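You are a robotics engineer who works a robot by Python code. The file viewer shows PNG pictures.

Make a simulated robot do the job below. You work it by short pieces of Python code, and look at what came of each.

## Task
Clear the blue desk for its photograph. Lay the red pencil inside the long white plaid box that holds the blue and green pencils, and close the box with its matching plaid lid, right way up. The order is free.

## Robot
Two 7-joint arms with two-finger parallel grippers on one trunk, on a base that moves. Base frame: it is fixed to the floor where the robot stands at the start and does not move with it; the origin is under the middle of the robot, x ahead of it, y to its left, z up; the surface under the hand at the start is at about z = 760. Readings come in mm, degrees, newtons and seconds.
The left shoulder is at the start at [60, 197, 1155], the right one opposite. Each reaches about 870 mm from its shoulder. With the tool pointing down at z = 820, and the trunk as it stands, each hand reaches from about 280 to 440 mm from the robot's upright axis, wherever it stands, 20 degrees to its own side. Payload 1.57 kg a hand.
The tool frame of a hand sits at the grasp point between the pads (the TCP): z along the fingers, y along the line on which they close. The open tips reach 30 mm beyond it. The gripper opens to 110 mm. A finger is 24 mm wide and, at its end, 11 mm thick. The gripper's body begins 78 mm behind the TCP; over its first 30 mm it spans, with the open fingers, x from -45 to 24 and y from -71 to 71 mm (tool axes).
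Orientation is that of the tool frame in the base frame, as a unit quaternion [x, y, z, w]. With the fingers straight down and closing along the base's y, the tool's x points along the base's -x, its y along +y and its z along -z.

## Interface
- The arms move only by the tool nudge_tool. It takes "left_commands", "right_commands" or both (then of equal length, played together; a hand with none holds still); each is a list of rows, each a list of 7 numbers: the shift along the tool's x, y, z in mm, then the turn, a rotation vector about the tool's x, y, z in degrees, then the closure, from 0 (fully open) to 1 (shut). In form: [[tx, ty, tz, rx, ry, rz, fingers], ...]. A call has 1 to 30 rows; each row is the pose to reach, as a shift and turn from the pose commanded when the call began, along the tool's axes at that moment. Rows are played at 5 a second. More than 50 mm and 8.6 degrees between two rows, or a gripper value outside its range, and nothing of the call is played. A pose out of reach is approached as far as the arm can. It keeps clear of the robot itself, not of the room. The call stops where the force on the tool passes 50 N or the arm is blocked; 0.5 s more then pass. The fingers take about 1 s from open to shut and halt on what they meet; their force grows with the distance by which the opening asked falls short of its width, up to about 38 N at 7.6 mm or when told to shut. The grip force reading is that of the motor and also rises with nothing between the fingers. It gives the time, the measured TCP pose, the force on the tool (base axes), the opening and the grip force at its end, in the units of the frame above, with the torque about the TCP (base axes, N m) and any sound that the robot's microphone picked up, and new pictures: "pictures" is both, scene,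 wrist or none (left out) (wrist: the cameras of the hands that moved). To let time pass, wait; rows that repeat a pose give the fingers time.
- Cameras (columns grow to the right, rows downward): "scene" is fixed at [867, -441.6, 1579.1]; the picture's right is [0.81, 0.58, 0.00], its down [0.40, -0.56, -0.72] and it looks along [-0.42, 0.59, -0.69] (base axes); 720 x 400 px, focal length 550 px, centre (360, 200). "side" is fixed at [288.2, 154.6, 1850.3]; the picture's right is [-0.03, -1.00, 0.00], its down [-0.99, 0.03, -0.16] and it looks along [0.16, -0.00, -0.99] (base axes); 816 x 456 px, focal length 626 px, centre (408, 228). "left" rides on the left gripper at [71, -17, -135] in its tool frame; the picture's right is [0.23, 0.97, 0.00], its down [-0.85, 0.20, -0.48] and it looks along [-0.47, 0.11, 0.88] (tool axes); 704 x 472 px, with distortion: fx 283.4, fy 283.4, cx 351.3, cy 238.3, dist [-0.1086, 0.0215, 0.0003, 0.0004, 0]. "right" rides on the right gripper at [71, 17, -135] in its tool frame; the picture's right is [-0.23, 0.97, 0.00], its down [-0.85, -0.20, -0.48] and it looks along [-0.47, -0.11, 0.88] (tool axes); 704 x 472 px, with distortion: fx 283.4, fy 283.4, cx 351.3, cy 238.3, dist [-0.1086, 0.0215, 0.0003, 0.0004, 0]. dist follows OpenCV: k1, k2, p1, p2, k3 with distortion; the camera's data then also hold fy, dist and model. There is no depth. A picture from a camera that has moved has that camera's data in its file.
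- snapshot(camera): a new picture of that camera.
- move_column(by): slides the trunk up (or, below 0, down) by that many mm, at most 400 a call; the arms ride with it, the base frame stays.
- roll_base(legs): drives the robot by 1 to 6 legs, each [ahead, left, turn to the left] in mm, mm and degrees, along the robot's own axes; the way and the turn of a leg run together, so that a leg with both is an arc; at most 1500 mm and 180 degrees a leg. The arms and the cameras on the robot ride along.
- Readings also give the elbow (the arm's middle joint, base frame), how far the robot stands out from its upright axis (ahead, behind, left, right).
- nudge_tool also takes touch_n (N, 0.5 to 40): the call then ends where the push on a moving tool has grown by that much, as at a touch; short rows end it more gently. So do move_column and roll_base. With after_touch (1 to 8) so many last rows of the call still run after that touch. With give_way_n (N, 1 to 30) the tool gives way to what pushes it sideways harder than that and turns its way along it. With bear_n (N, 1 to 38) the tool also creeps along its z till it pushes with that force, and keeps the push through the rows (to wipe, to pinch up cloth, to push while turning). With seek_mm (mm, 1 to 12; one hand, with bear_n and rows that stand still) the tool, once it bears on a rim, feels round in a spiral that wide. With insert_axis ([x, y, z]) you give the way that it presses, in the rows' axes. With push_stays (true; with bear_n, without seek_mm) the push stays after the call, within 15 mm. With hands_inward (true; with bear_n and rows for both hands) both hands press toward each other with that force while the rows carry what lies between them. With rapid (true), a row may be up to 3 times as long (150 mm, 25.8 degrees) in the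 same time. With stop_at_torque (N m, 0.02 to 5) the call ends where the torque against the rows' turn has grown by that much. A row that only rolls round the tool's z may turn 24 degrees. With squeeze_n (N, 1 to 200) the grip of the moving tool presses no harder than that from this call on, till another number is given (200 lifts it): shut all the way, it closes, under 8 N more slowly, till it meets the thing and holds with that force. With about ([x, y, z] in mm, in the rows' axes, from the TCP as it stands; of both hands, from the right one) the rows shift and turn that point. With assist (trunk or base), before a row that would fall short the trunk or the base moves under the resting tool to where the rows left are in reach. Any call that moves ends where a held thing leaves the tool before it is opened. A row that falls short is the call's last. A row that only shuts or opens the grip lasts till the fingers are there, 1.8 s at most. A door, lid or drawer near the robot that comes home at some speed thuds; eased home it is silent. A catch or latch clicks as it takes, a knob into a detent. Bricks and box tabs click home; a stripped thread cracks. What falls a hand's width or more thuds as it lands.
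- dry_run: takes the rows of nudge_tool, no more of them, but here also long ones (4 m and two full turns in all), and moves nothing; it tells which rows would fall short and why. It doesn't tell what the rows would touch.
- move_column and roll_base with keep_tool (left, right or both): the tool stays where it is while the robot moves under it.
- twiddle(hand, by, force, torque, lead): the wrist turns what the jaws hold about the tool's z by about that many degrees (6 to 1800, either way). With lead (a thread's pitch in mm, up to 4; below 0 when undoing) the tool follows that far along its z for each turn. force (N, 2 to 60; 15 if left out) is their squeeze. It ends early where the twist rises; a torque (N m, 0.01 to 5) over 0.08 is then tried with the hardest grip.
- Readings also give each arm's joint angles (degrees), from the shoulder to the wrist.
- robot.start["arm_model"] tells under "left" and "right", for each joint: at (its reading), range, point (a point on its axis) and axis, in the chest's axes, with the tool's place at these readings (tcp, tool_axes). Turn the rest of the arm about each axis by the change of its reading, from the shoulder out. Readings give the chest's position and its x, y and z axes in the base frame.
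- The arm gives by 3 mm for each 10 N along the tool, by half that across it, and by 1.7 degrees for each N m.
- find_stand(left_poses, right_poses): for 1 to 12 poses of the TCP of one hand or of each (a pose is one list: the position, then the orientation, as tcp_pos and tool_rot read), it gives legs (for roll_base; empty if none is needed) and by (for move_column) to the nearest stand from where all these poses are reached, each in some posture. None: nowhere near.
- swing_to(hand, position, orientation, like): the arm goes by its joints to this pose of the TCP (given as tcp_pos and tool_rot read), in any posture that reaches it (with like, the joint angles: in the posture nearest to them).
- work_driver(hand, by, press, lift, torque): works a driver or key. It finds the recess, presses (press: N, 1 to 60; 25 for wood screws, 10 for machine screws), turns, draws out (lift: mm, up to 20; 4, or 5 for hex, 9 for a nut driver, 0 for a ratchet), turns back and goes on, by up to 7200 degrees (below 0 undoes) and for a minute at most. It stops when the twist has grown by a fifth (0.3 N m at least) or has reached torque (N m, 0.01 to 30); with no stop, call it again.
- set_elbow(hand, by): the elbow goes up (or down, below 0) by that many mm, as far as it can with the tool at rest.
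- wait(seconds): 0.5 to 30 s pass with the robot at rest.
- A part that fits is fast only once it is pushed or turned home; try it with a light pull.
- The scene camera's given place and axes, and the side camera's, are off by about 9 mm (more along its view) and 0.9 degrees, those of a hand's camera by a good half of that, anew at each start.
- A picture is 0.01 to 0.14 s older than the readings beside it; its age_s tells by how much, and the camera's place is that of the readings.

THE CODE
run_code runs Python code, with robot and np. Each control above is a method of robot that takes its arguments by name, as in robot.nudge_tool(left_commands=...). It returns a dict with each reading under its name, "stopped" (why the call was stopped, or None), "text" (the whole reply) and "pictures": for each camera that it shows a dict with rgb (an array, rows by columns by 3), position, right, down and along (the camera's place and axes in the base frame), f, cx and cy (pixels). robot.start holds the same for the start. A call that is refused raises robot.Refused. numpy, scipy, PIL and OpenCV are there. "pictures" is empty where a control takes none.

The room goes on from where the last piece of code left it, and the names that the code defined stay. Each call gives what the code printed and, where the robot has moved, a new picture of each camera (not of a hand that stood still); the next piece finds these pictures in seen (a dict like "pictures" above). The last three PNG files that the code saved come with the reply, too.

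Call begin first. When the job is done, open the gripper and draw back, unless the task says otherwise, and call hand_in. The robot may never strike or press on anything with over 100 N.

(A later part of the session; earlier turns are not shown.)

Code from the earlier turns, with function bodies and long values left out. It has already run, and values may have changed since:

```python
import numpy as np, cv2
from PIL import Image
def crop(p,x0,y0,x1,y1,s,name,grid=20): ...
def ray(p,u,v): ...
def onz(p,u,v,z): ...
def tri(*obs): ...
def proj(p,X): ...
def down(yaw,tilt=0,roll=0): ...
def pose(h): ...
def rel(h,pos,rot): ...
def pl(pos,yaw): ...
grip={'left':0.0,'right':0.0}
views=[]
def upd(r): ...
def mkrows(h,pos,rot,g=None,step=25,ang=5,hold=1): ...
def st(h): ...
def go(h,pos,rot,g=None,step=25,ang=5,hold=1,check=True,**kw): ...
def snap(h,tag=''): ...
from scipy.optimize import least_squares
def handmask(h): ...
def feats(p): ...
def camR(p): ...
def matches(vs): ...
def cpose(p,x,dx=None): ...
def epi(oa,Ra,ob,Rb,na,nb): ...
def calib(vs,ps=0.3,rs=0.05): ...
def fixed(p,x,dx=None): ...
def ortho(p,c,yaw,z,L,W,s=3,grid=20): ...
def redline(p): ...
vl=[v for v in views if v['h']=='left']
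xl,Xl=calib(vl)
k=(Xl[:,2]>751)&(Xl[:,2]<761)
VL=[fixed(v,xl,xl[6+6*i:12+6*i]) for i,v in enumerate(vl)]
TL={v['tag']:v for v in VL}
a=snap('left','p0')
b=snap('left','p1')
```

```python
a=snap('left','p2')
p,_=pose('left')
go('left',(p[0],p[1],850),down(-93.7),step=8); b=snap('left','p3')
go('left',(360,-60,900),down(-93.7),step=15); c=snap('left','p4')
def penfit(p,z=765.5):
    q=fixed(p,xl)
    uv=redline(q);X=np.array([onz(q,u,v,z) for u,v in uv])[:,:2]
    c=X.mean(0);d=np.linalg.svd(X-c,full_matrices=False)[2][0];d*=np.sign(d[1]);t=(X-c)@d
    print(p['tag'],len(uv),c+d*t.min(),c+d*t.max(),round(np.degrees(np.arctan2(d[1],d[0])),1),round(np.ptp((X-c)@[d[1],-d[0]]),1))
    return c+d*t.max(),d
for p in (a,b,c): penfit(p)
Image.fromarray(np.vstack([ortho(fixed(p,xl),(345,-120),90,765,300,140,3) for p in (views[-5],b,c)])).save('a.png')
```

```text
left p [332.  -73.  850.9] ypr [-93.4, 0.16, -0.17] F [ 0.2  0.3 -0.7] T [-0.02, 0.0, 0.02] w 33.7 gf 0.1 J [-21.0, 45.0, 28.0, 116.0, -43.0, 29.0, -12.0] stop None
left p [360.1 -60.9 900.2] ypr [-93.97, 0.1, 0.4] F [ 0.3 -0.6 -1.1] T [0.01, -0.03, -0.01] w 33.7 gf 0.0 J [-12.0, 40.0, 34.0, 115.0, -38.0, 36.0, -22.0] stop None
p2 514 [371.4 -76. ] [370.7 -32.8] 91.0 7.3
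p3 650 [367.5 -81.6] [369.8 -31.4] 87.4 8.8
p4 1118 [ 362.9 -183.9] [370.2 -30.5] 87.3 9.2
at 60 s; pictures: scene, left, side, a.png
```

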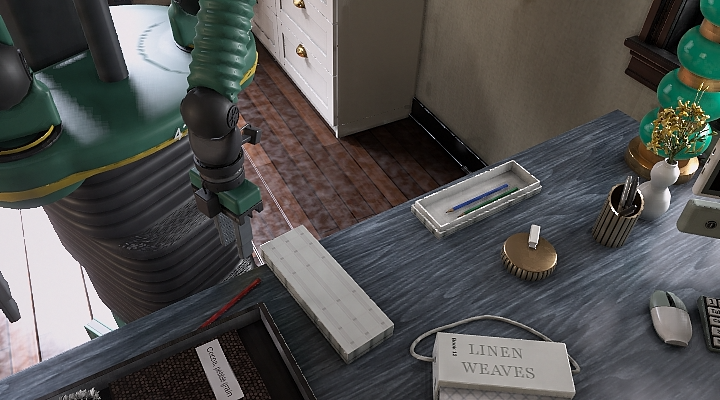

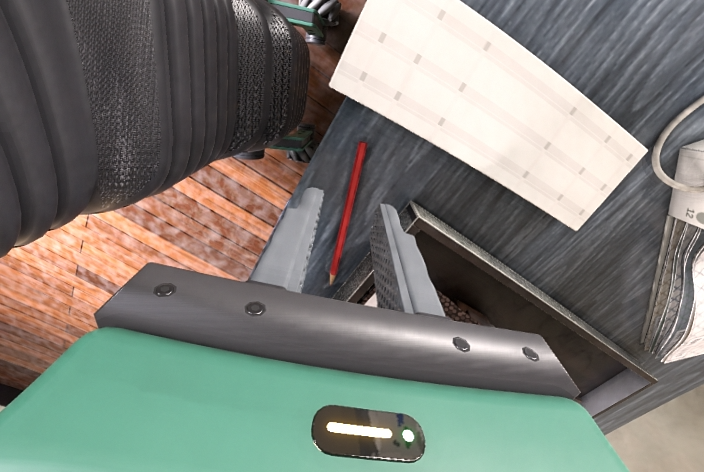

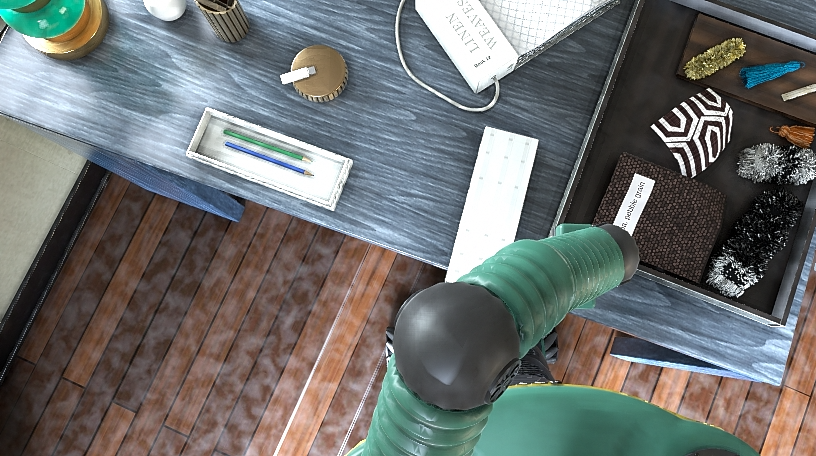

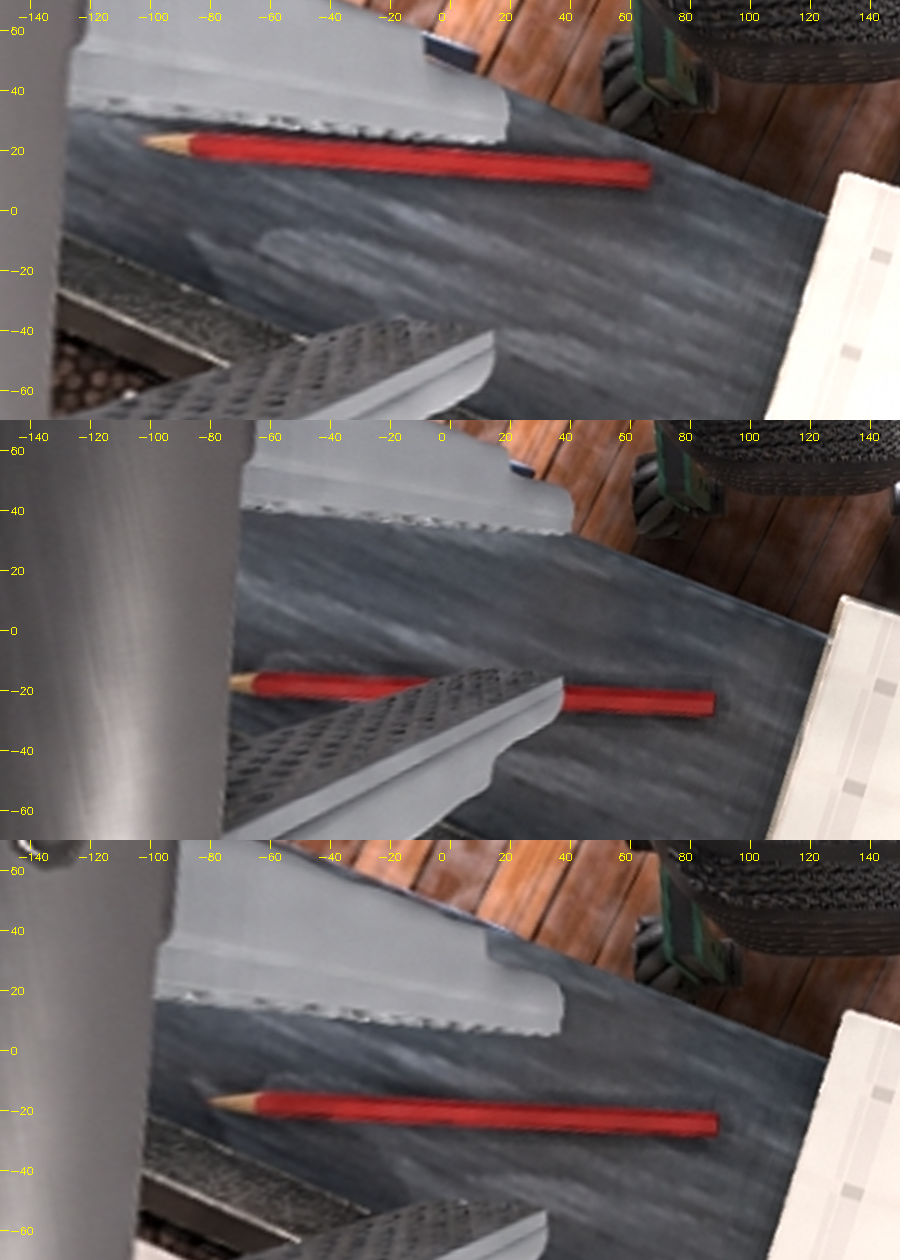

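```python
go('left',(369.2,-51,850),down(-92.7),step=15)
go('left',(369.2,-51,810),down(-92.7),step=8,hold=2); a=snap('left','p5'); penfit(a)
```

```text
left p [368.8 -49.7 847.7] ypr [-92.59, 0.08, -0.24] F [-0.3 -0.5  0.3] T [-0.01, 0.02, 0.05] w 33.7 gf 0.1 J [-15.0, 47.0, 28.0, 114.0, -42.0, 30.0, -19.0] stop None
left p [369.6 -50.4 811.2] ypr [-92.75, 0.08, -0.08] F [-0.6  0.5  0.1] T [0.02, 0.01, -0.01] w 33.7 gf 0.0 J [-19.0, 52.0, 24.0, 112.0, -46.0, 26.0, -16.0] stop None
p5 1317 [ 365.9 -136.2] [370.7 -32.4] 87.3 8.6
at 63 s; pictures: scene, left, side
```

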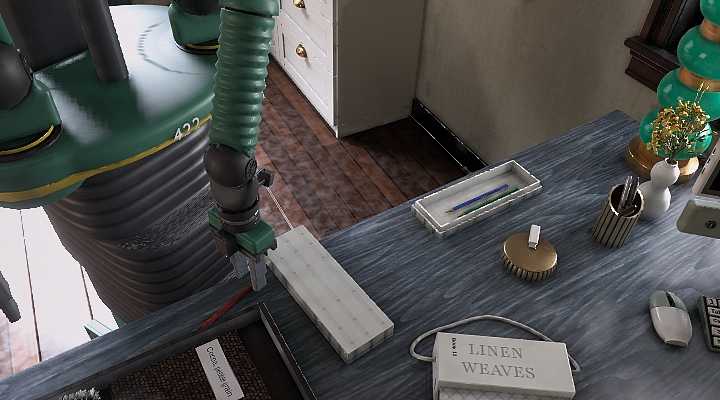

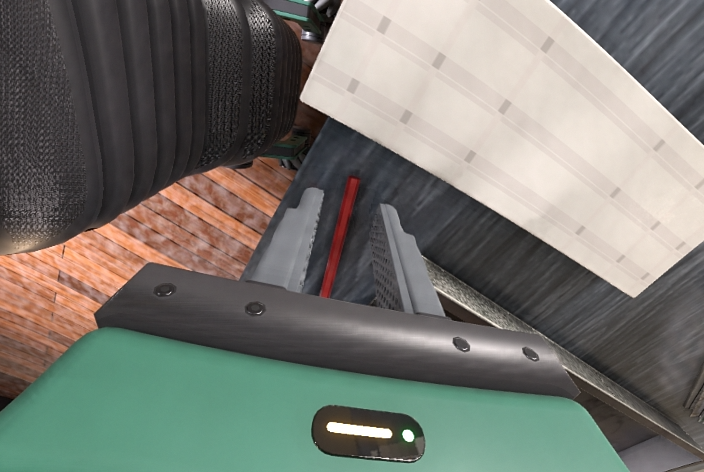

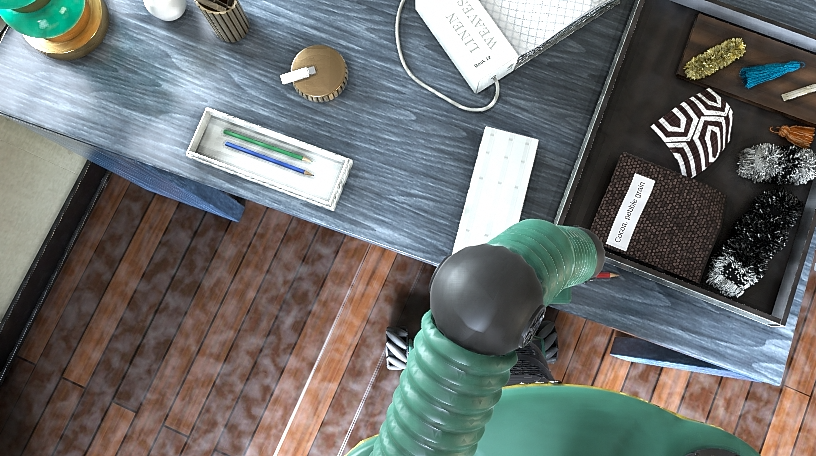

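```python
def nud(h,rows,**kw):
    r=upd(robot.nudge_tool(**{h+'_commands':[list(map(float,x)) for x in rows]},**kw)); grip[h]=rows[-1][6]; st(h); return r
r=go('left',(369.6,-51,786),down(-92.7),step=1.2,touch_n=3,check=False)
a=snap('left','p6'); b,d=penfit(a)
p,_=pose('left')
if abs(b[0]-370.5)<4:
    g=grip['left']
    nud('left',[[0,0,-1.0,0,0,0,g]]*3)
    nud('left',[[0,0,0,0,0,0,g+(1-g)*k/4] for k in (1,2,3,4)]+[[0,0,0,0,0,0,1]]*3,squeeze_n=20)
```

```text
left p [369.4 -51.2 790.4] ypr [-92.76, -0.24, 0.09] F [-0.9 -0.4  1. ] T [0.03, 0.05, 0.02] w 33.8 gf 0.3 J [-21.0, 55.0, 21.0, 110.0, -47.0, 23.0, -15.0] stop stopped in row 20 (left hand): the force on the tool changed by as much as was asked; the commanded pose now lies on the row's line, as far along as the tool got
clock: 67.3
left_tcp_pos: [369.4, -51.2, 790.4]
left_tool_rot: [0.724, 0.69, -0.001, 0.002]
left_wrist_force: [-0.9, -0.4, 1.0]
left_ft_torque: [0.03, 0.05, 0.02]
left_width: 33.8
left_finger_force: 0.3
left_joint angles: [-20.7, 54.6, 21.1, 110.5, -47.1, 23.3, -14.9]
left_elbow: [311.9, 88.6, 1310.1]
right_tcp_pos: [329.6, -430.5, 1060.6]
right_tool_rot: [0.174, 0.985, -0.001, 0.0]
right_wrist_force: [-0.4, 0.3, 1.4]
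right_ft_torque: [0.03, 0.03, -0.01]
right_width: 110.1
right_finger_force: 0.1
right_joint angles: [24.7, 8.8, -17.5, 117.2, 3.3, 54.3, -23.9]
right_elbow: [131.4, -240.3, 1459.1]
left joints allow a turn about the tool's z of: [170.0, -40.0]
trunk travel left (down, up): [-650.0, 340.0]
robot x, y, heading: [0.1, -1.7, 0.0]
stands out: [427.0, 321.0, 308.0, 501.0]
chest position: [2.0, -2.0, 1154.4]
chest axes: [[1.0, 0.0, -0.0017], [0.0, 1.0, 0.0016], [0.0017, -0.0016, 1.0]]
stopped in row 20 (left hand): the force on the tool changed by as much as was asked; the commanded pose now lies on the row's line, as far along as the tool got
p6 1095 [ 366.  -118.3] [370.2 -32.3] 87.2 8.3
left p [370.6 -51.3 790.3] ypr [-92.76, -0.4, 0.25] F [ 0.4 -0.5  0.8] T [-0.03, 0.0, 0.0] w 33.7 gf 0.0 J [-21.0, 54.0, 21.0, 111.0, -47.0, 23.0, -15.0] stop None
left p [370.9 -51.5 790.5] ypr [-92.92, -0.32, 0.01] F [ 0.6 -1.2  1.1] T [-0.11, -0.01, 0.02] w 6.9 gf 26.3 J [-20.0, 55.0, 21.0, 110.0, -47.0, 23.0, -15.0] stop None
at 70 s; pictures: scene, left, side
```

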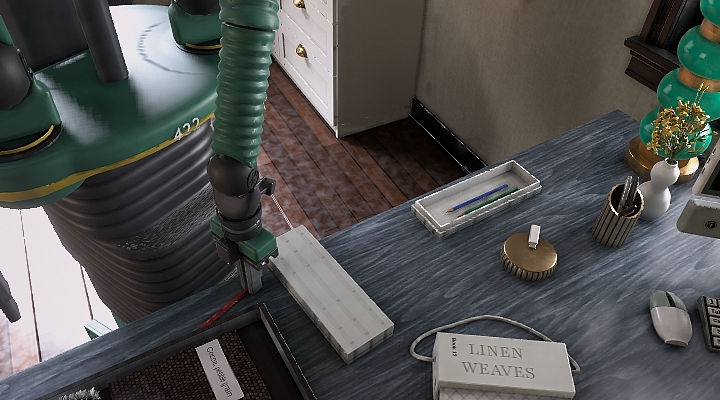

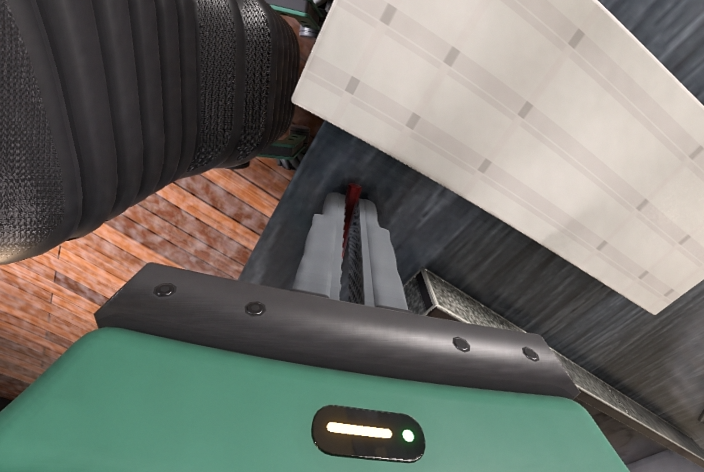

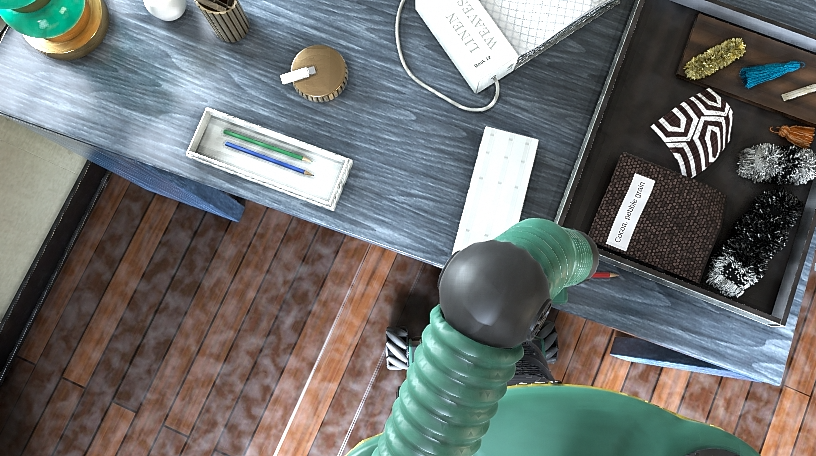

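```python
go('left',(370,-51,815),down(-92.8),step=4)
a=robot.snapshot(camera='scene')['pictures']['scene']; crop(a,160,220,320,360,6,'a.png')
go('left',(385,-45,900),down(-92.8),step=12)
a=robot.snapshot(camera='scene')['pictures']['scene']; crop(a,160,190,320,330,6,'b.png')
```

```text
left p [369.  -51.5 815.8] ypr [-92.76, -0.24, 0.09] F [ 0.3  0.6 -0.4] T [0.01, 0.0, 0.0] w 6.9 gf 26.3 J [-18.0, 51.0, 24.0, 112.0, -45.0, 26.0, -17.0] stop None
left p [385.2 -45.3 899.8] ypr [-92.92, 0.57, 0.23] F [-0.2 -0.1  0. ] T [0.02, 0.02, -0.03] w 6.9 gf 26.5 J [-10.0, 41.0, 33.0, 112.0, -36.0, 38.0, -26.0] stop None
at 74 s; pictures: scene, left, side, a.png, b.png
```

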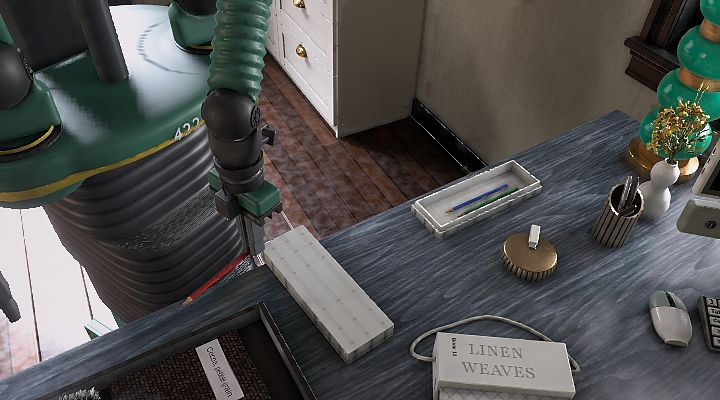

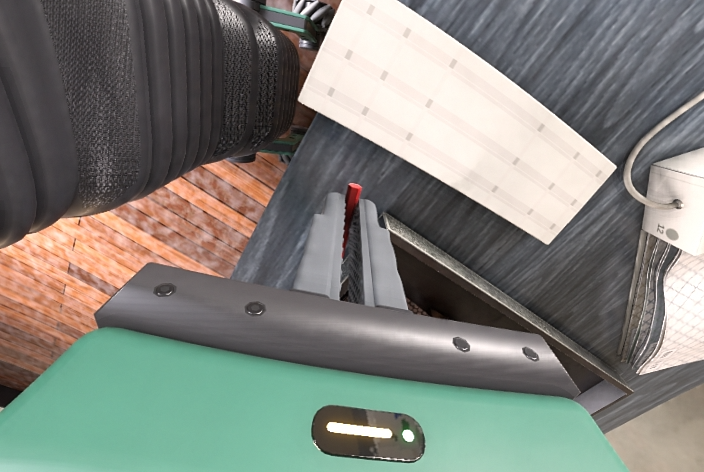

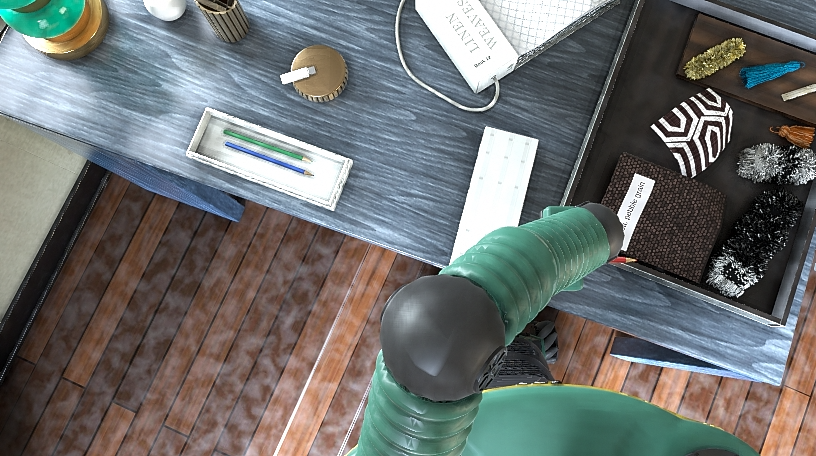

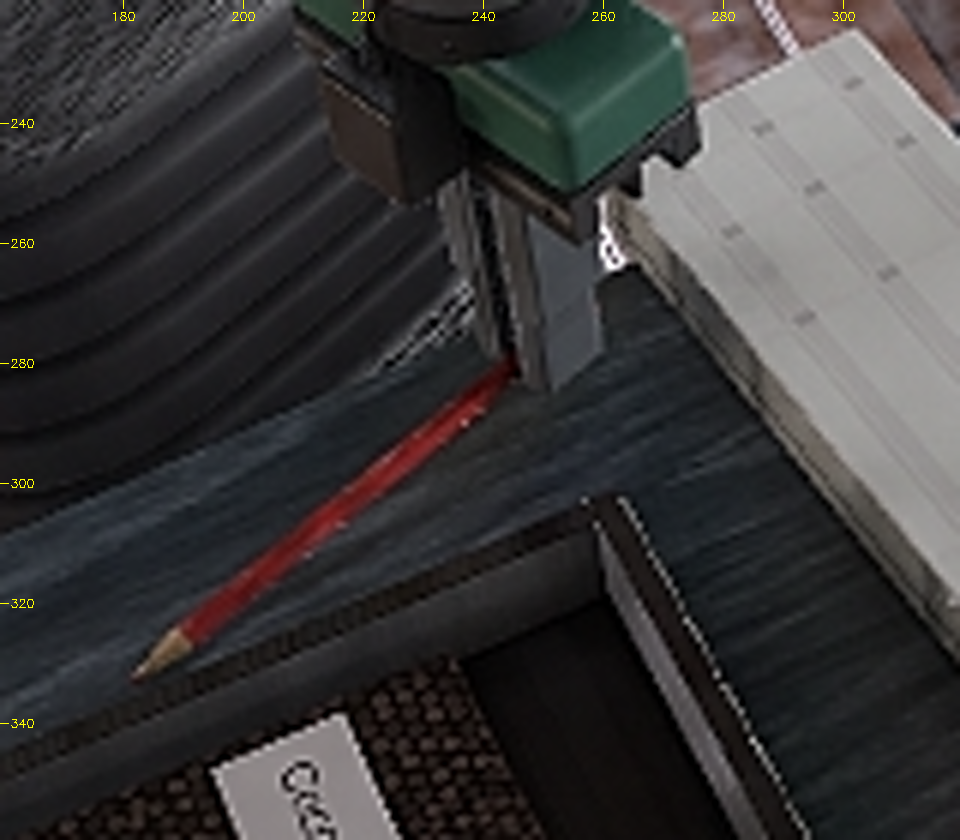

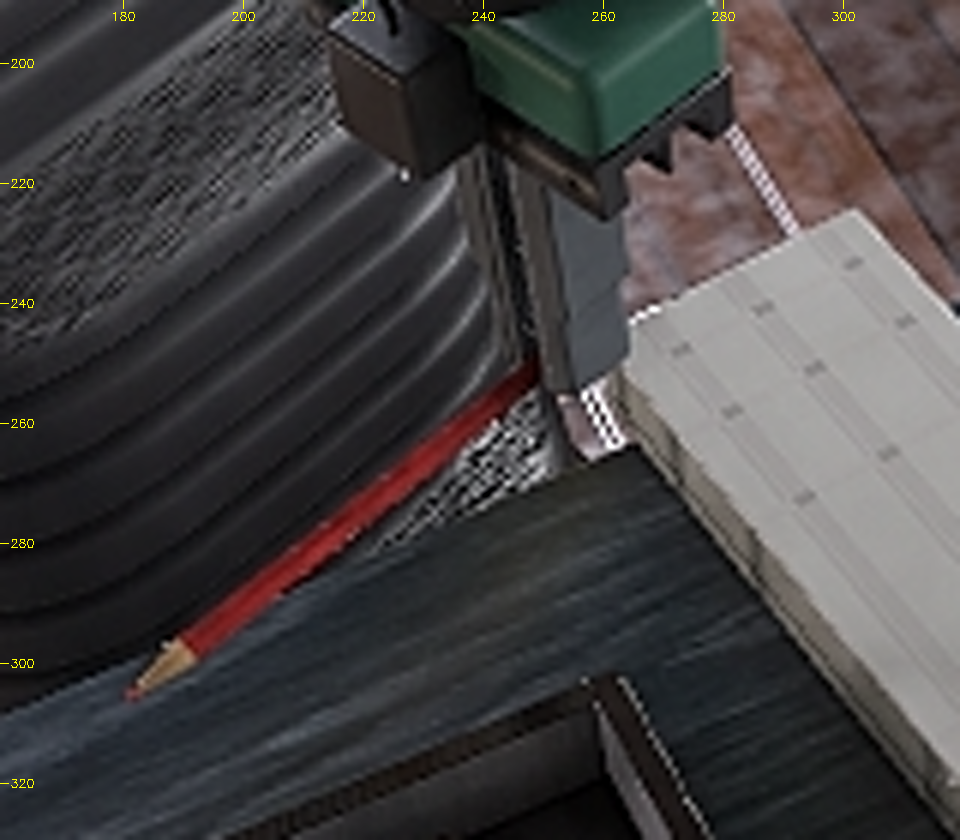

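```python
def uv2(u,v,z,c=(570,390),yaw=68):
    a=np.radians(yaw);return np.array([c[0]+u*np.cos(a)-v*np.sin(a),c[1]+u*np.sin(a)+v*np.cos(a),z])
go('left',(460,60,935),down(-30),step=15,ang=4)
go('left',uv2(-83,1,910),down(67.5),step=15,ang=4)
go('left',uv2(-83,1,845),down(67.5),step=10,hold=2); a=snap('left','pb0')
q=fixed(a,xl)
Image.fromarray(np.vstack([ortho(q,(570,390),68,z,340,140,3) for z in (768,788)])).save('a.png')
```

```text
left p [459.5  60.7 933. ] ypr [-29.66, 0.19, -0.17] F [-0.3 -0.4  0.6] T [-0.04, -0.01, 0.02] w 6.9 gf 26.5 J [-2.0, 34.0, 21.0, 108.0, -18.0, 40.0, 4.0] stop None
left p [537.8 312.4 910.7] ypr [67.25, 0.0, 0.0] F [0.1 0.  0.4] T [-0.03, -0.01, 0.02] w 6.9 gf 26.6 J [12.0, 45.0, -3.0, 90.0, 3.0, 45.0, 51.0] stop None
left p [537.3 314.3 845.5] ypr [67.73, 0.16, -0.44] F [-0.4 -0.2  0. ] T [0.01, 0.01, 0.01] w 6.9 gf 26.7 J [12.0, 53.0, -3.0, 89.0, 4.0, 38.0, 51.0] stop None
at 86 s; pictures: scene, left, side, a.png
```

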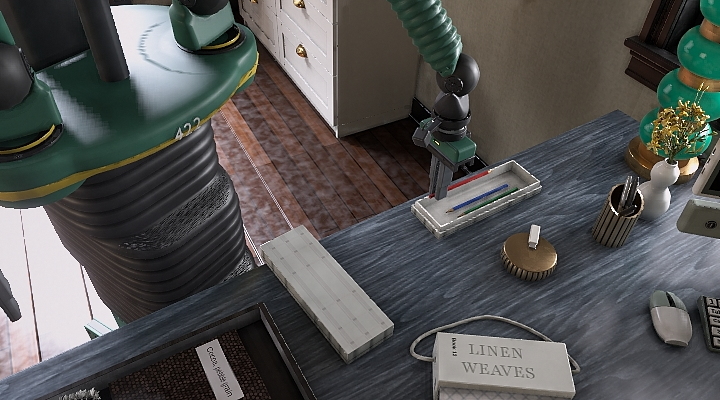

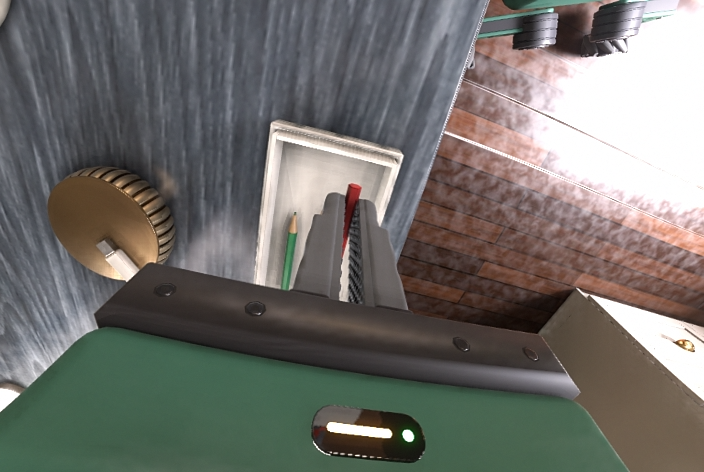

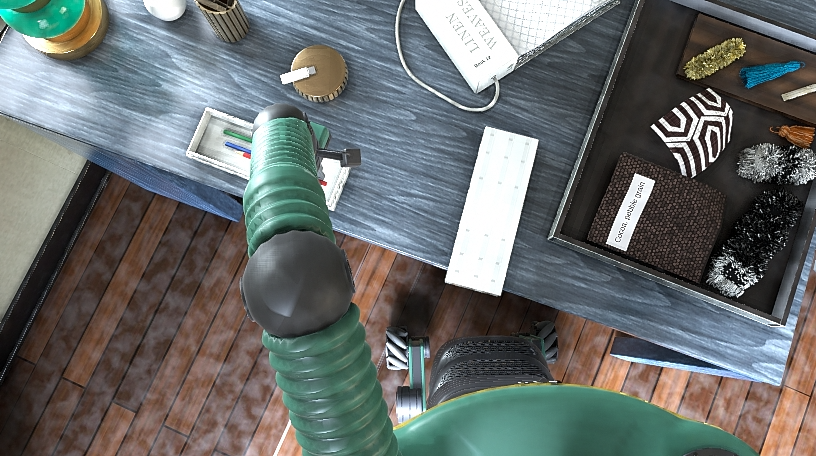

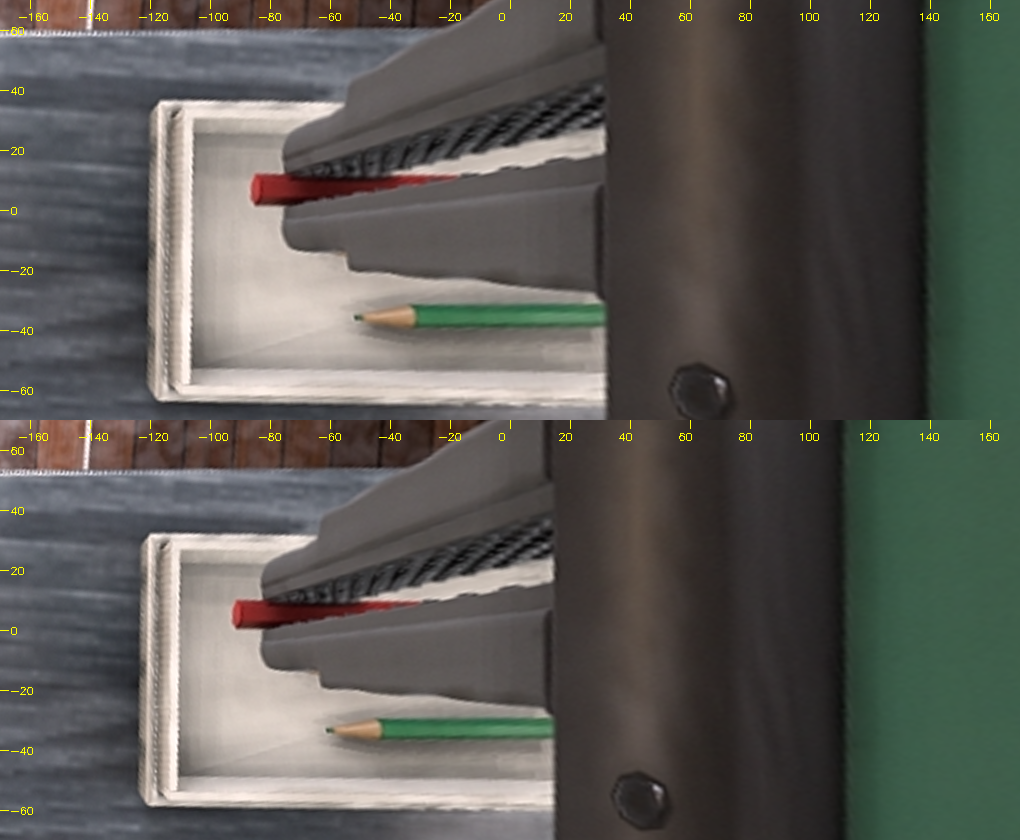

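```python
go('left',uv2(-83,1.5,812),down(67.5),step=5,hold=2)
p,_=pose('left'); print(p-uv2(-83,1.5,812))
r=go('left',uv2(-83,1.5,790),down(67.5),step=1.0,touch_n=2,check=False)
a=robot.snapshot(camera='scene')['pictures']['scene']; crop(a,400,140,560,250,7,'a.png')
```

```text
left p [537.5 312.  811.6] ypr [67.73, -0.29, 0.22] F [ 0.4  0.  -0.9] T [0.01, -0.04, -0.02] w 6.9 gf 26.3 J [12.0, 58.0, -3.0, 87.0, 4.0, 35.0, 51.0] stop None
[-0.  -1.6 -0.4]
left p [537.4 313.2 794.7] ypr [67.16, -0.13, 0.19] F [ 0.6 -0.6  0.2] T [-0.02, 0.0, 0.0] w 6.9 gf 27.3 J [12.0, 61.0, -3.0, 85.0, 4.0, 34.0, 50.0] stop stopped in row 19 (left hand): the force on the tool changed by as much as was asked; the commanded pose now lies on the row's line, as far along as the tool got
clock: 91.9
left_tcp_pos: [537.4, 313.2, 794.7]
left_tool_rot: [-0.553, 0.833, 0.002, 0.0]
left_wrist_force: [0.6, -0.6, 0.2]
left_ft_torque: [-0.02, 0.0, 0.0]
left_width: 6.9
left_finger_force: 27.3
left_joint angles: [12.0, 60.7, -2.7, 85.4, 4.1, 34.0, 50.5]
left_elbow: [343.3, 259.1, 1275.8]
right_tcp_pos: [328.2, -429.6, 1062.1]
right_tool_rot: [0.174, 0.985, -0.001, 0.0]
right_wrist_force: [0.4, -0.2, 0.1]
right_ft_torque: [-0.02, 0.06, 0.02]
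right_width: 110.1
right_finger_force: 0.1
right_joint angles: [24.8, 8.8, -17.6, 117.1, 3.4, 54.4, -24.1]
right_elbow: [131.4, -240.3, 1459.1]
left joints allow a turn about the tool's z of: [260.0, -160.0]
trunk travel left (down, up): [-650.0, 340.0]
robot x, y, heading: [0.1, -1.7, 0.0]
stands out: [599.0, 321.0, 362.0, 501.0]
chest position: [1.3, 0.2, 1153.1]
chest axes: [[1.0, 0.0, -0.002], [0.0, 1.0, 0.0004], [0.002, -0.0004, 1.0]]
stopped in row 19 (left hand): the force on the tool changed by as much as was asked; the commanded pose now lies on the row's line, as far along as the tool got
at 92 s; pictures: scene, left, side, a.png
```

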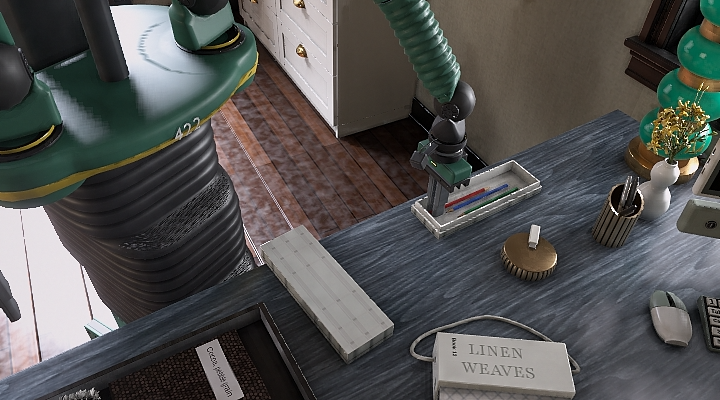

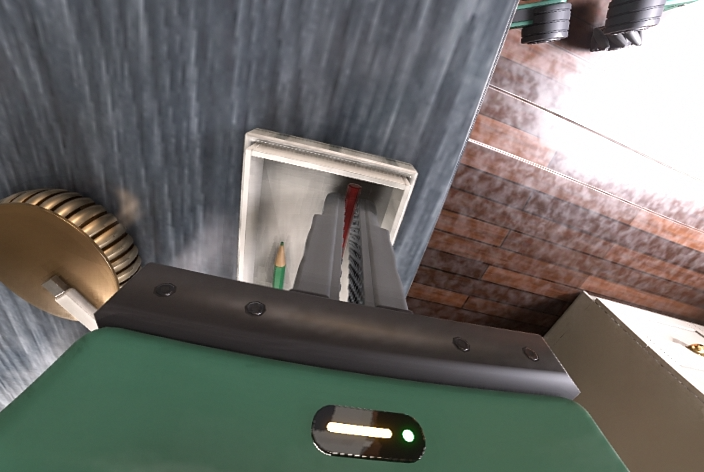

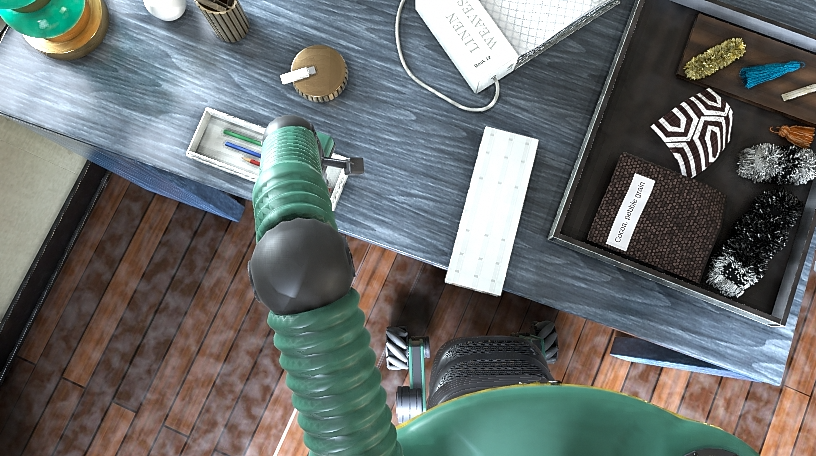

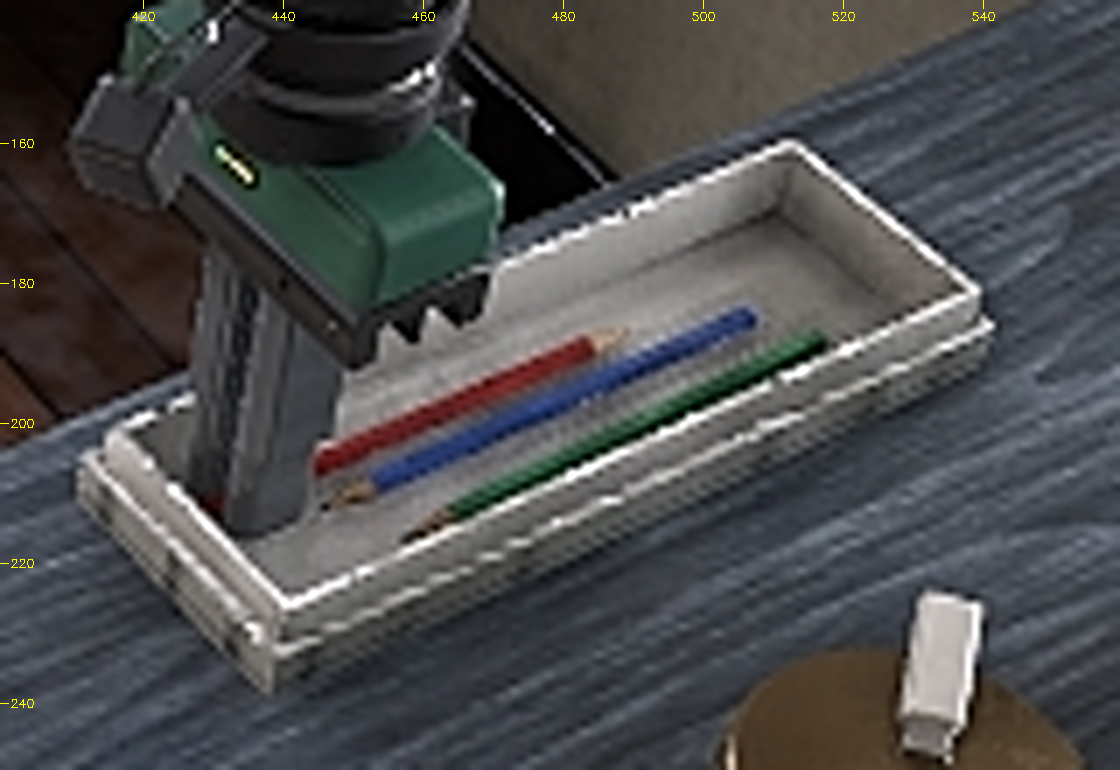

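```python
g=1-13/110
nud('left',[[0,0,0,0,0,0,0.93],[0,0,0,0,0,0,0.91],[0,0,0,0,0,0,g],[0,0,0,0,0,0,g],[0,0,0,0,0,0,g]])
p,r_=pose('left')
go('left',p+[0,0,50],r_,step=4)
go('left',uv2(20,-15,910),down(67.5),g=0,step=15,hold=4); a=snap('left','c0')
Image.fromarray(ortho(fixed(a,xl),(570,390),68,768,340,140,3)).save('a.png')
```

```text
left p [537.1 312.7 795.1] ypr [67.0, 0.1, 0.06] F [-0.3 -0.2 -0.6] T [-0.02, -0.03, -0.03] w 13.0 gf 0.1 J [12.0, 61.0, -3.0, 86.0, 4.0, 34.0, 50.0] stop None
left p [538.6 315.4 844.6] ypr [67.0, 0.1, 0.06] F [1.4 0.5 0.4] T [0.02, -0.01, -0.01] w 13.0 gf 0.0 J [12.0, 54.0, -3.0, 88.0, 4.0, 38.0, 50.0] stop None
left p [590.2 403.7 909.4] ypr [67.98, -0.16, 0.03] F [-0.3  0.7  0.4] T [0.03, 0.01, 0.03] w 109.7 gf 0.1 J [19.0, 59.0, -4.0, 63.0, 4.0, 58.0, 45.0] stop None
at 99 s; pictures: scene, left, side, a.png
```

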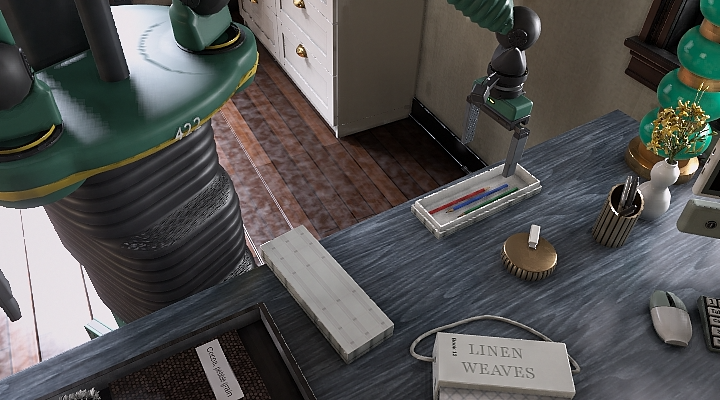

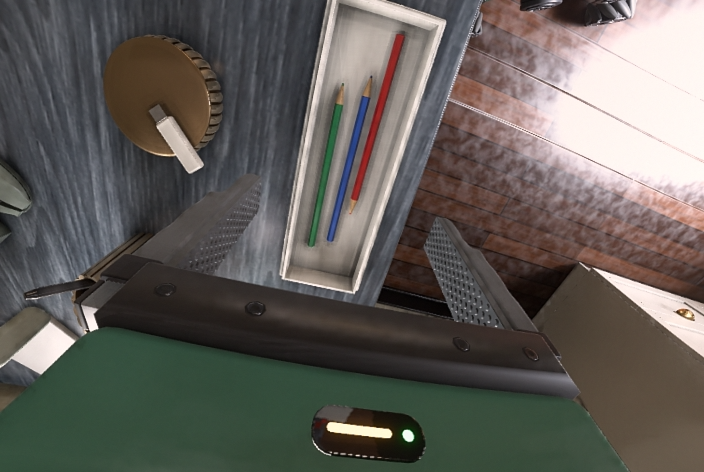

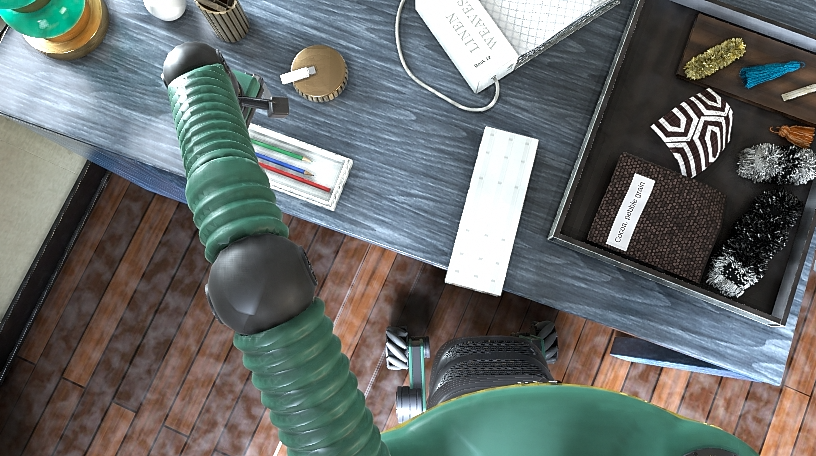

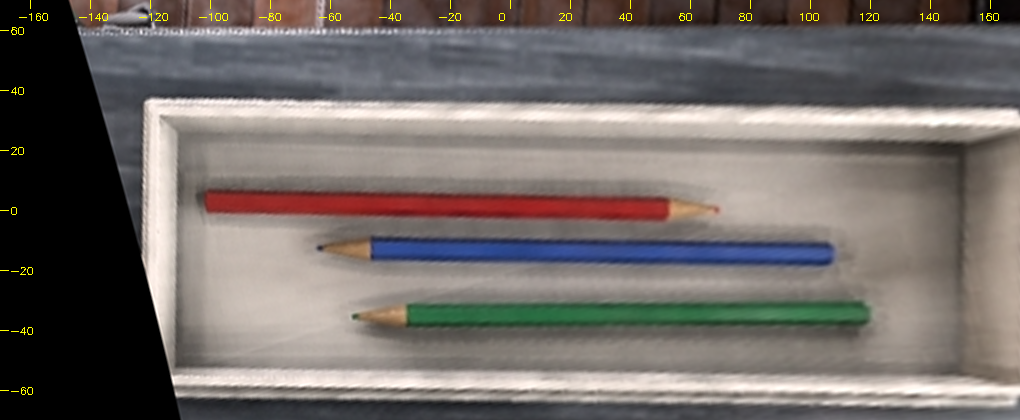

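```python
go('left',uv2(20,-15,935),down(67.5),step=15,hold=2); snap('left','c1')
go('left',uv2(-20,20,890),down(67.5),step=15,hold=2); snap('left','c2')
go('left',uv2(-20,-50,890),down(67.5),step=15,hold=2); snap('left','c3')
go('left',(500,120,925),down(10),step=20,hold=2); snap('left','l2')
go('left',(482,16,935),down(-17),step=20,hold=2); snap('left','l3')
go('left',(440,-10,900),down(-17),step=20,hold=2); snap('left','l4')
go('left',(482,16,890),down(-17),step=20,hold=2); snap('left','l5')
from scipy.ndimage import map_coordinates, gaussian_filter
def boxpts(c,yaw,L,W,z0,z1):
    a=np.radians(yaw);ex=np.array([np.cos(a),np.sin(a),0]);ey=np.array([-np.sin(a),np.cos(a),0])
    return np.array([np.array([c[0],c[1],z])+su*L/2*ex+sv*W/2*ey for z in (z0,z1) for su,sv in((1,1),(-1,1),(-1,-1),(1,-1))])
ED=[(0,1),(1,2),(2,3),(3,0),(4,5),(5,6),(6,7),(7,4),(0,4),(1,5),(2,6),(3,7)]
def pin(p,X):
    X=X-p['position'];c=np.stack([X@p['right'],X@p['down'],X@p['along']],1);return c[:,:2]/c[:,2:]*283
def silsamples(p,boxes,mask):
    out=[]
    hulls=[cv2.convexHull(pin(p,B).astype(np.float32)) for B in boxes]
    for bi,B in enumerate(boxes):
        q=pin(p,B);idx=cv2.convexHull(q.astype(np.float32),returnPoints=False)[:,0]
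        cen=proj(p,B.mean(0))[0]
        for a,b in zip(idx,np.roll(idx,-1)):
            n=int(np.linalg.norm(B[a]-B[b])/5)
            for t in (np.arange(n)+0.5)/max(n,1):
                if min(t,1-t)*np.linalg.norm(B[a]-B[b])<4: continue
                X=B[a]*(1-t)+B[b]*t;qq=pin(p,X[None])[0]
                if any(cv2.pointPolygonTest(hulls[k],(float(qq[0]),float(qq[1])),True)>-0.3 for k in range(len(boxes)) if k!=bi): continue
                u=proj(p,X)[0];u2=proj(p,X+(B[b]-B[a])*0.01)[0];d=u2-u;d/=np.linalg.norm(d);nn=np.array([d[1],-d[0]])
                if nn@(u-cen)<0: nn=-nn
                if not(8<u[0]<mask.shape[1]-8 and 8<u[1]<mask.shape[0]-8) or np.linalg.norm(qq)>480 or mask[int(u[1]),int(u[0])]==0: continue
                out.append((bi,a,b,t,u,nn))
    return out
def edges(p,boxes,rng=4,mask=None):
    if mask is None: mask=cv2.erode(handmask(p['h']),np.ones((9,9),np.uint8))
    g=p['rgb'].astype(float).mean(2);res=[]
    s=np.arange(-rng,rng+0.01,0.1)
    for bi,a,b,t,u,nn in silsamples(p,boxes,mask):
        tt=np.array([-nn[1],nn[0]]);pr=0
        for o in(-1.5,-0.5,0.5,1.5):
            pts=u+o*tt+s[:,None]*nn;pr=pr+map_coordinates(g,[pts[:,1],pts[:,0]],order=1,mode='nearest')/4
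        d=-gaussian_filter(pr,5,order=1)*10;k=np.argmax(d)
        if d[k]>22 and 3<k<len(s)-4: res.append((bi,a,b,t,u+s[k]*nn,nn))
    return res
def fitmodel(vs,model,x0,sig,rngs=(6,3,2),verbose=True,masks=None):
    x=np.array(x0,float);x0=x.copy();sig=np.array(sig,float)
    for rng in rngs:
        E=[]
        for i,p in enumerate(vs):
            e=edges(p,model(x),rng,None if masks is None else masks[i])
            if e: E.append((p,)+tuple(np.array([q[k] for q in e]) for k in range(6)))
        def rs(x):
            B=np.array(model(x))
            return [np.einsum('ij,ij->i',proj(p,B[bi,a]*(1-t[:,None])+B[bi,b]*t[:,None])-u,nn) for p,bi,a,b,t,u,nn in E]
        s=least_squares(lambda x:np.concatenate(rs(x)+[(x-x0)/sig]),x,loss='soft_l1',f_scale=0.5);x=s.x
    if verbose: print(np.round(x,2).tolist(),[(e[0]['tag'],len(r),round(float(np.median(abs(r))),2)) for e,r in zip(E,rs(x))])
    return x
def draw(p,boxes,roi=None,s=2):
    im=cv2.resize(p['rgb'],None,fx=s,fy=s,interpolation=cv2.INTER_CUBIC)
    for B,col in zip(boxes,[(255,0,0),(0,160,255),(0,255,0)]):
        for a,b in ED:
            uv=proj(p,B[a]+np.linspace(0,1,30)[:,None]*(B[b]-B[a]))
            cv2.polylines(im,[np.round(((uv+0.5)*s-0.5)*16).astype(np.int32)],False,col,1,cv2.LINE_AA,4)
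    if roi: im=im[roi[1]*s:roi[3]*s,roi[0]*s:roi[2]*s]
    return im
vl=[v for v in views if v['h']=='left' and v['tag'][0] in 'sblc']
xl2,Xl=calib(vl)
TL={v['tag']:fixed(v,xl2,xl2[6+6*i:12+6*i]) for i,v in enumerate(vl)}
zd=np.median(Xl[(Xl[:,2]>755)&(Xl[:,2]<767),2]);print('desk',zd)
mbox=lambda x:[boxpts(x[:2],x[2],x[3],x[4],zd,x[5]),boxpts(x[:2],x[2],x[6],x[7],x[5],x[8])]
mlid=lambda x:[boxpts(x[:2],x[2],x[3],x[4],zd,x[5])]
c=uv2(20.5,-15,0)
xb=fitmodel([TL[k] for k in TL if k[0] in 'sbc'],mbox,[c[0],c[1],67.5,280,95,778,271,86,790],[20]*9)
xd=fitmodel([TL[k] for k in TL if k[0] in 'sl' or k=='b0'],mlid,[482,16,-17,280,95,792],[20]*6)
Image.fromarray(np.hstack([draw(TL['c2'],mbox(xb),(200,20,480,330),3),draw(TL['c3'],mbox(xb),(280,20,560,330),3)])).save('a.png')
Image.fromarray(np.hstack([draw(TL['l3'],mlid(xd),(230,0,510,310),3),draw(TL['l2'],mlid(xd),(0,0,280,310),3)])).save('b.png')
```

```text
left p [591.  401.2 935.8] ypr [67.57, 0.25, -0.38] F [0.3 0.3 0.1] T [0.02, 0.02, -0.01] w 109.7 gf 0.1 J [19.0, 56.0, -4.0, 62.0, 4.0, 61.0, 44.0] stop None
left p [544.7 378.1 890.6] ypr [67.57, -0.13, 0.19] F [ 0.2 -0.2 -0.8] T [-0.03, -0.03, 0.01] w 109.7 gf 0.0 J [18.0, 51.0, -4.0, 82.0, 4.0, 47.0, 44.0] stop None
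left p [608.7 353.7 889.9] ypr [67.57, -0.13, 0.19] F [-0.2  0.   0.2] T [-0.01, -0.02, 0.0] w 109.7 gf 0.0 J [14.0, 61.0, -4.0, 62.0, 4.0, 57.0, 49.0] stop None
left p [498.9 121.5 924.9] ypr [9.87, 0.11, 0.01] F [ 0.1 -0.8  0.1] T [0.0, -0.01, -0.01] w 109.7 gf 0.0 J [-1.0, 37.0, 10.0, 103.0, -9.0, 41.0, 27.0] stop None
left p [480.3  15.9 936.1] ypr [-17.25, -0.03, -0.23] F [ 0.   0.4 -0.5] T [0.04, 0.0, 0.01] w 109.7 gf 0.1 J [-10.0, 38.0, 17.0, 100.0, -15.0, 44.0, 17.0] stop None
left p [440.1 -10.3 900.2] ypr [-17.25, -0.02, -0.11] F [-0.4  0.7 -0.2] T [-0.01, -0.01, 0.03] w 109.7 gf 0.0 J [-16.0, 40.0, 15.0, 106.0, -16.0, 36.0, 24.0] stop None
left p [482.3  17.5 890.4] ypr [-16.8, 0.0, 0.0] F [0.2 0.3 0.1] T [-0.01, -0.01, 0.02] w 109.7 gf 0.1 J [-12.0, 44.0, 15.0, 99.0, -16.0, 39.0, 19.0] stop None
8 27413 [2.32, 1.1, -0.44, -0.21, 0.14, -0.48] 0.434
3 27381 [2.35, 1.21, -0.63, -0.21, 0.14, -0.49] 0.248
1.2 27150 [2.34, 1.08, -0.47, -0.22, 0.15, -0.49] 0.175
1.0 27061 [2.33, 1.07, -0.48, -0.22, 0.15, -0.49] 0.163
sd [0.14, 0.65, 1.11, 0.02, 0.03, 0.04]
[[-0.0, -0.06, 0.25, -0.01, -0.04, -0.01], [0.08, -0.39, -0.42, 0.06, 0.05, -0.02], [-0.3, 0.13, 0.04, 0.04, -0.03, -0.1], [-0.19, 0.53, 0.69, -0.04, 0.04, 0.04], [-0.12, 0.09, 0.27, 0.02, -0.03, 0.04], [-1.47, -0.55, -0.01, 0.02, -0.02, -0.03], [0.39, -0.02, 0.3, -0.03, -0.03, 0.07], [0.28, -0.23, 0.03, -0.01, 0.06, 0.06], [-0.09, -0.11, 0.23, -0.04, -0.04, 0.06], [0.44, 1.0, 0.26, -0.0, -0.02, 0.13], [-0.67, -0.28, -0.73, -0.03, 0.01, -0.03], [0.49, -0.38, -0.91, 0.01, 0.03, -0.04], [-0.57, 0.52, -0.59, -0.02, 0.02, -0.03], [0.19, -0.54, -0.95, 0.01, -0.01, 0.01], [0.74, 0.55, -1.25, 0.02, 0.02, -0.06], [0.1, -0.24, -0.93, -0.09, -0.04, 0.0], [-0.14, 0.5, 0.49, 0.01, 0.03, 0.04], [-0.06, 0.26, 0.48, 0.08, 0.0, 0.0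], [0.17, -0.36, 0.82, 0.03, 0.04, 0.0], [-0.5, 0.51, -0.16, 0.02, 0.03, -0.01], [0.28, -0.16, 0.24, -0.03, -0.11, -0.07]]
desk 760.6903626930838
[591.69, 402.92, 67.37, 280.62, 95.38, 777.44, 269.99, 84.76, 790.99] [('start', 69, 0.1), ('b0', 99, 0.1), ('b1', 83, 0.2), ('b2', 118, 0.11), ('b3', 113, 0.1), ('b4', 85, 0.1), ('b5', 66, 0.09), ('b6', 96, 0.1), ('b7', 131, 0.1), ('b8', 114, 0.1), ('b9', 61, 0.1), ('c0', 111, 0.1), ('c1', 131, 0.1), ('c2', 85, 0.1), ('c3', 64, 0.1)]
[481.32, 14.91, -17.21, 280.28, 95.18, 793.38] [('start', 142, 0.2), ('b0', 113, 0.3), ('l0', 70, 0.2), ('l1', 124, 0.1), ('l2', 84, 0.2), ('l3', 129, 0.1), ('l4', 101, 0.1), ('l5', 93, 0.1)]
at 112 s; pictures: scene, left, side, a.png, b.png
```

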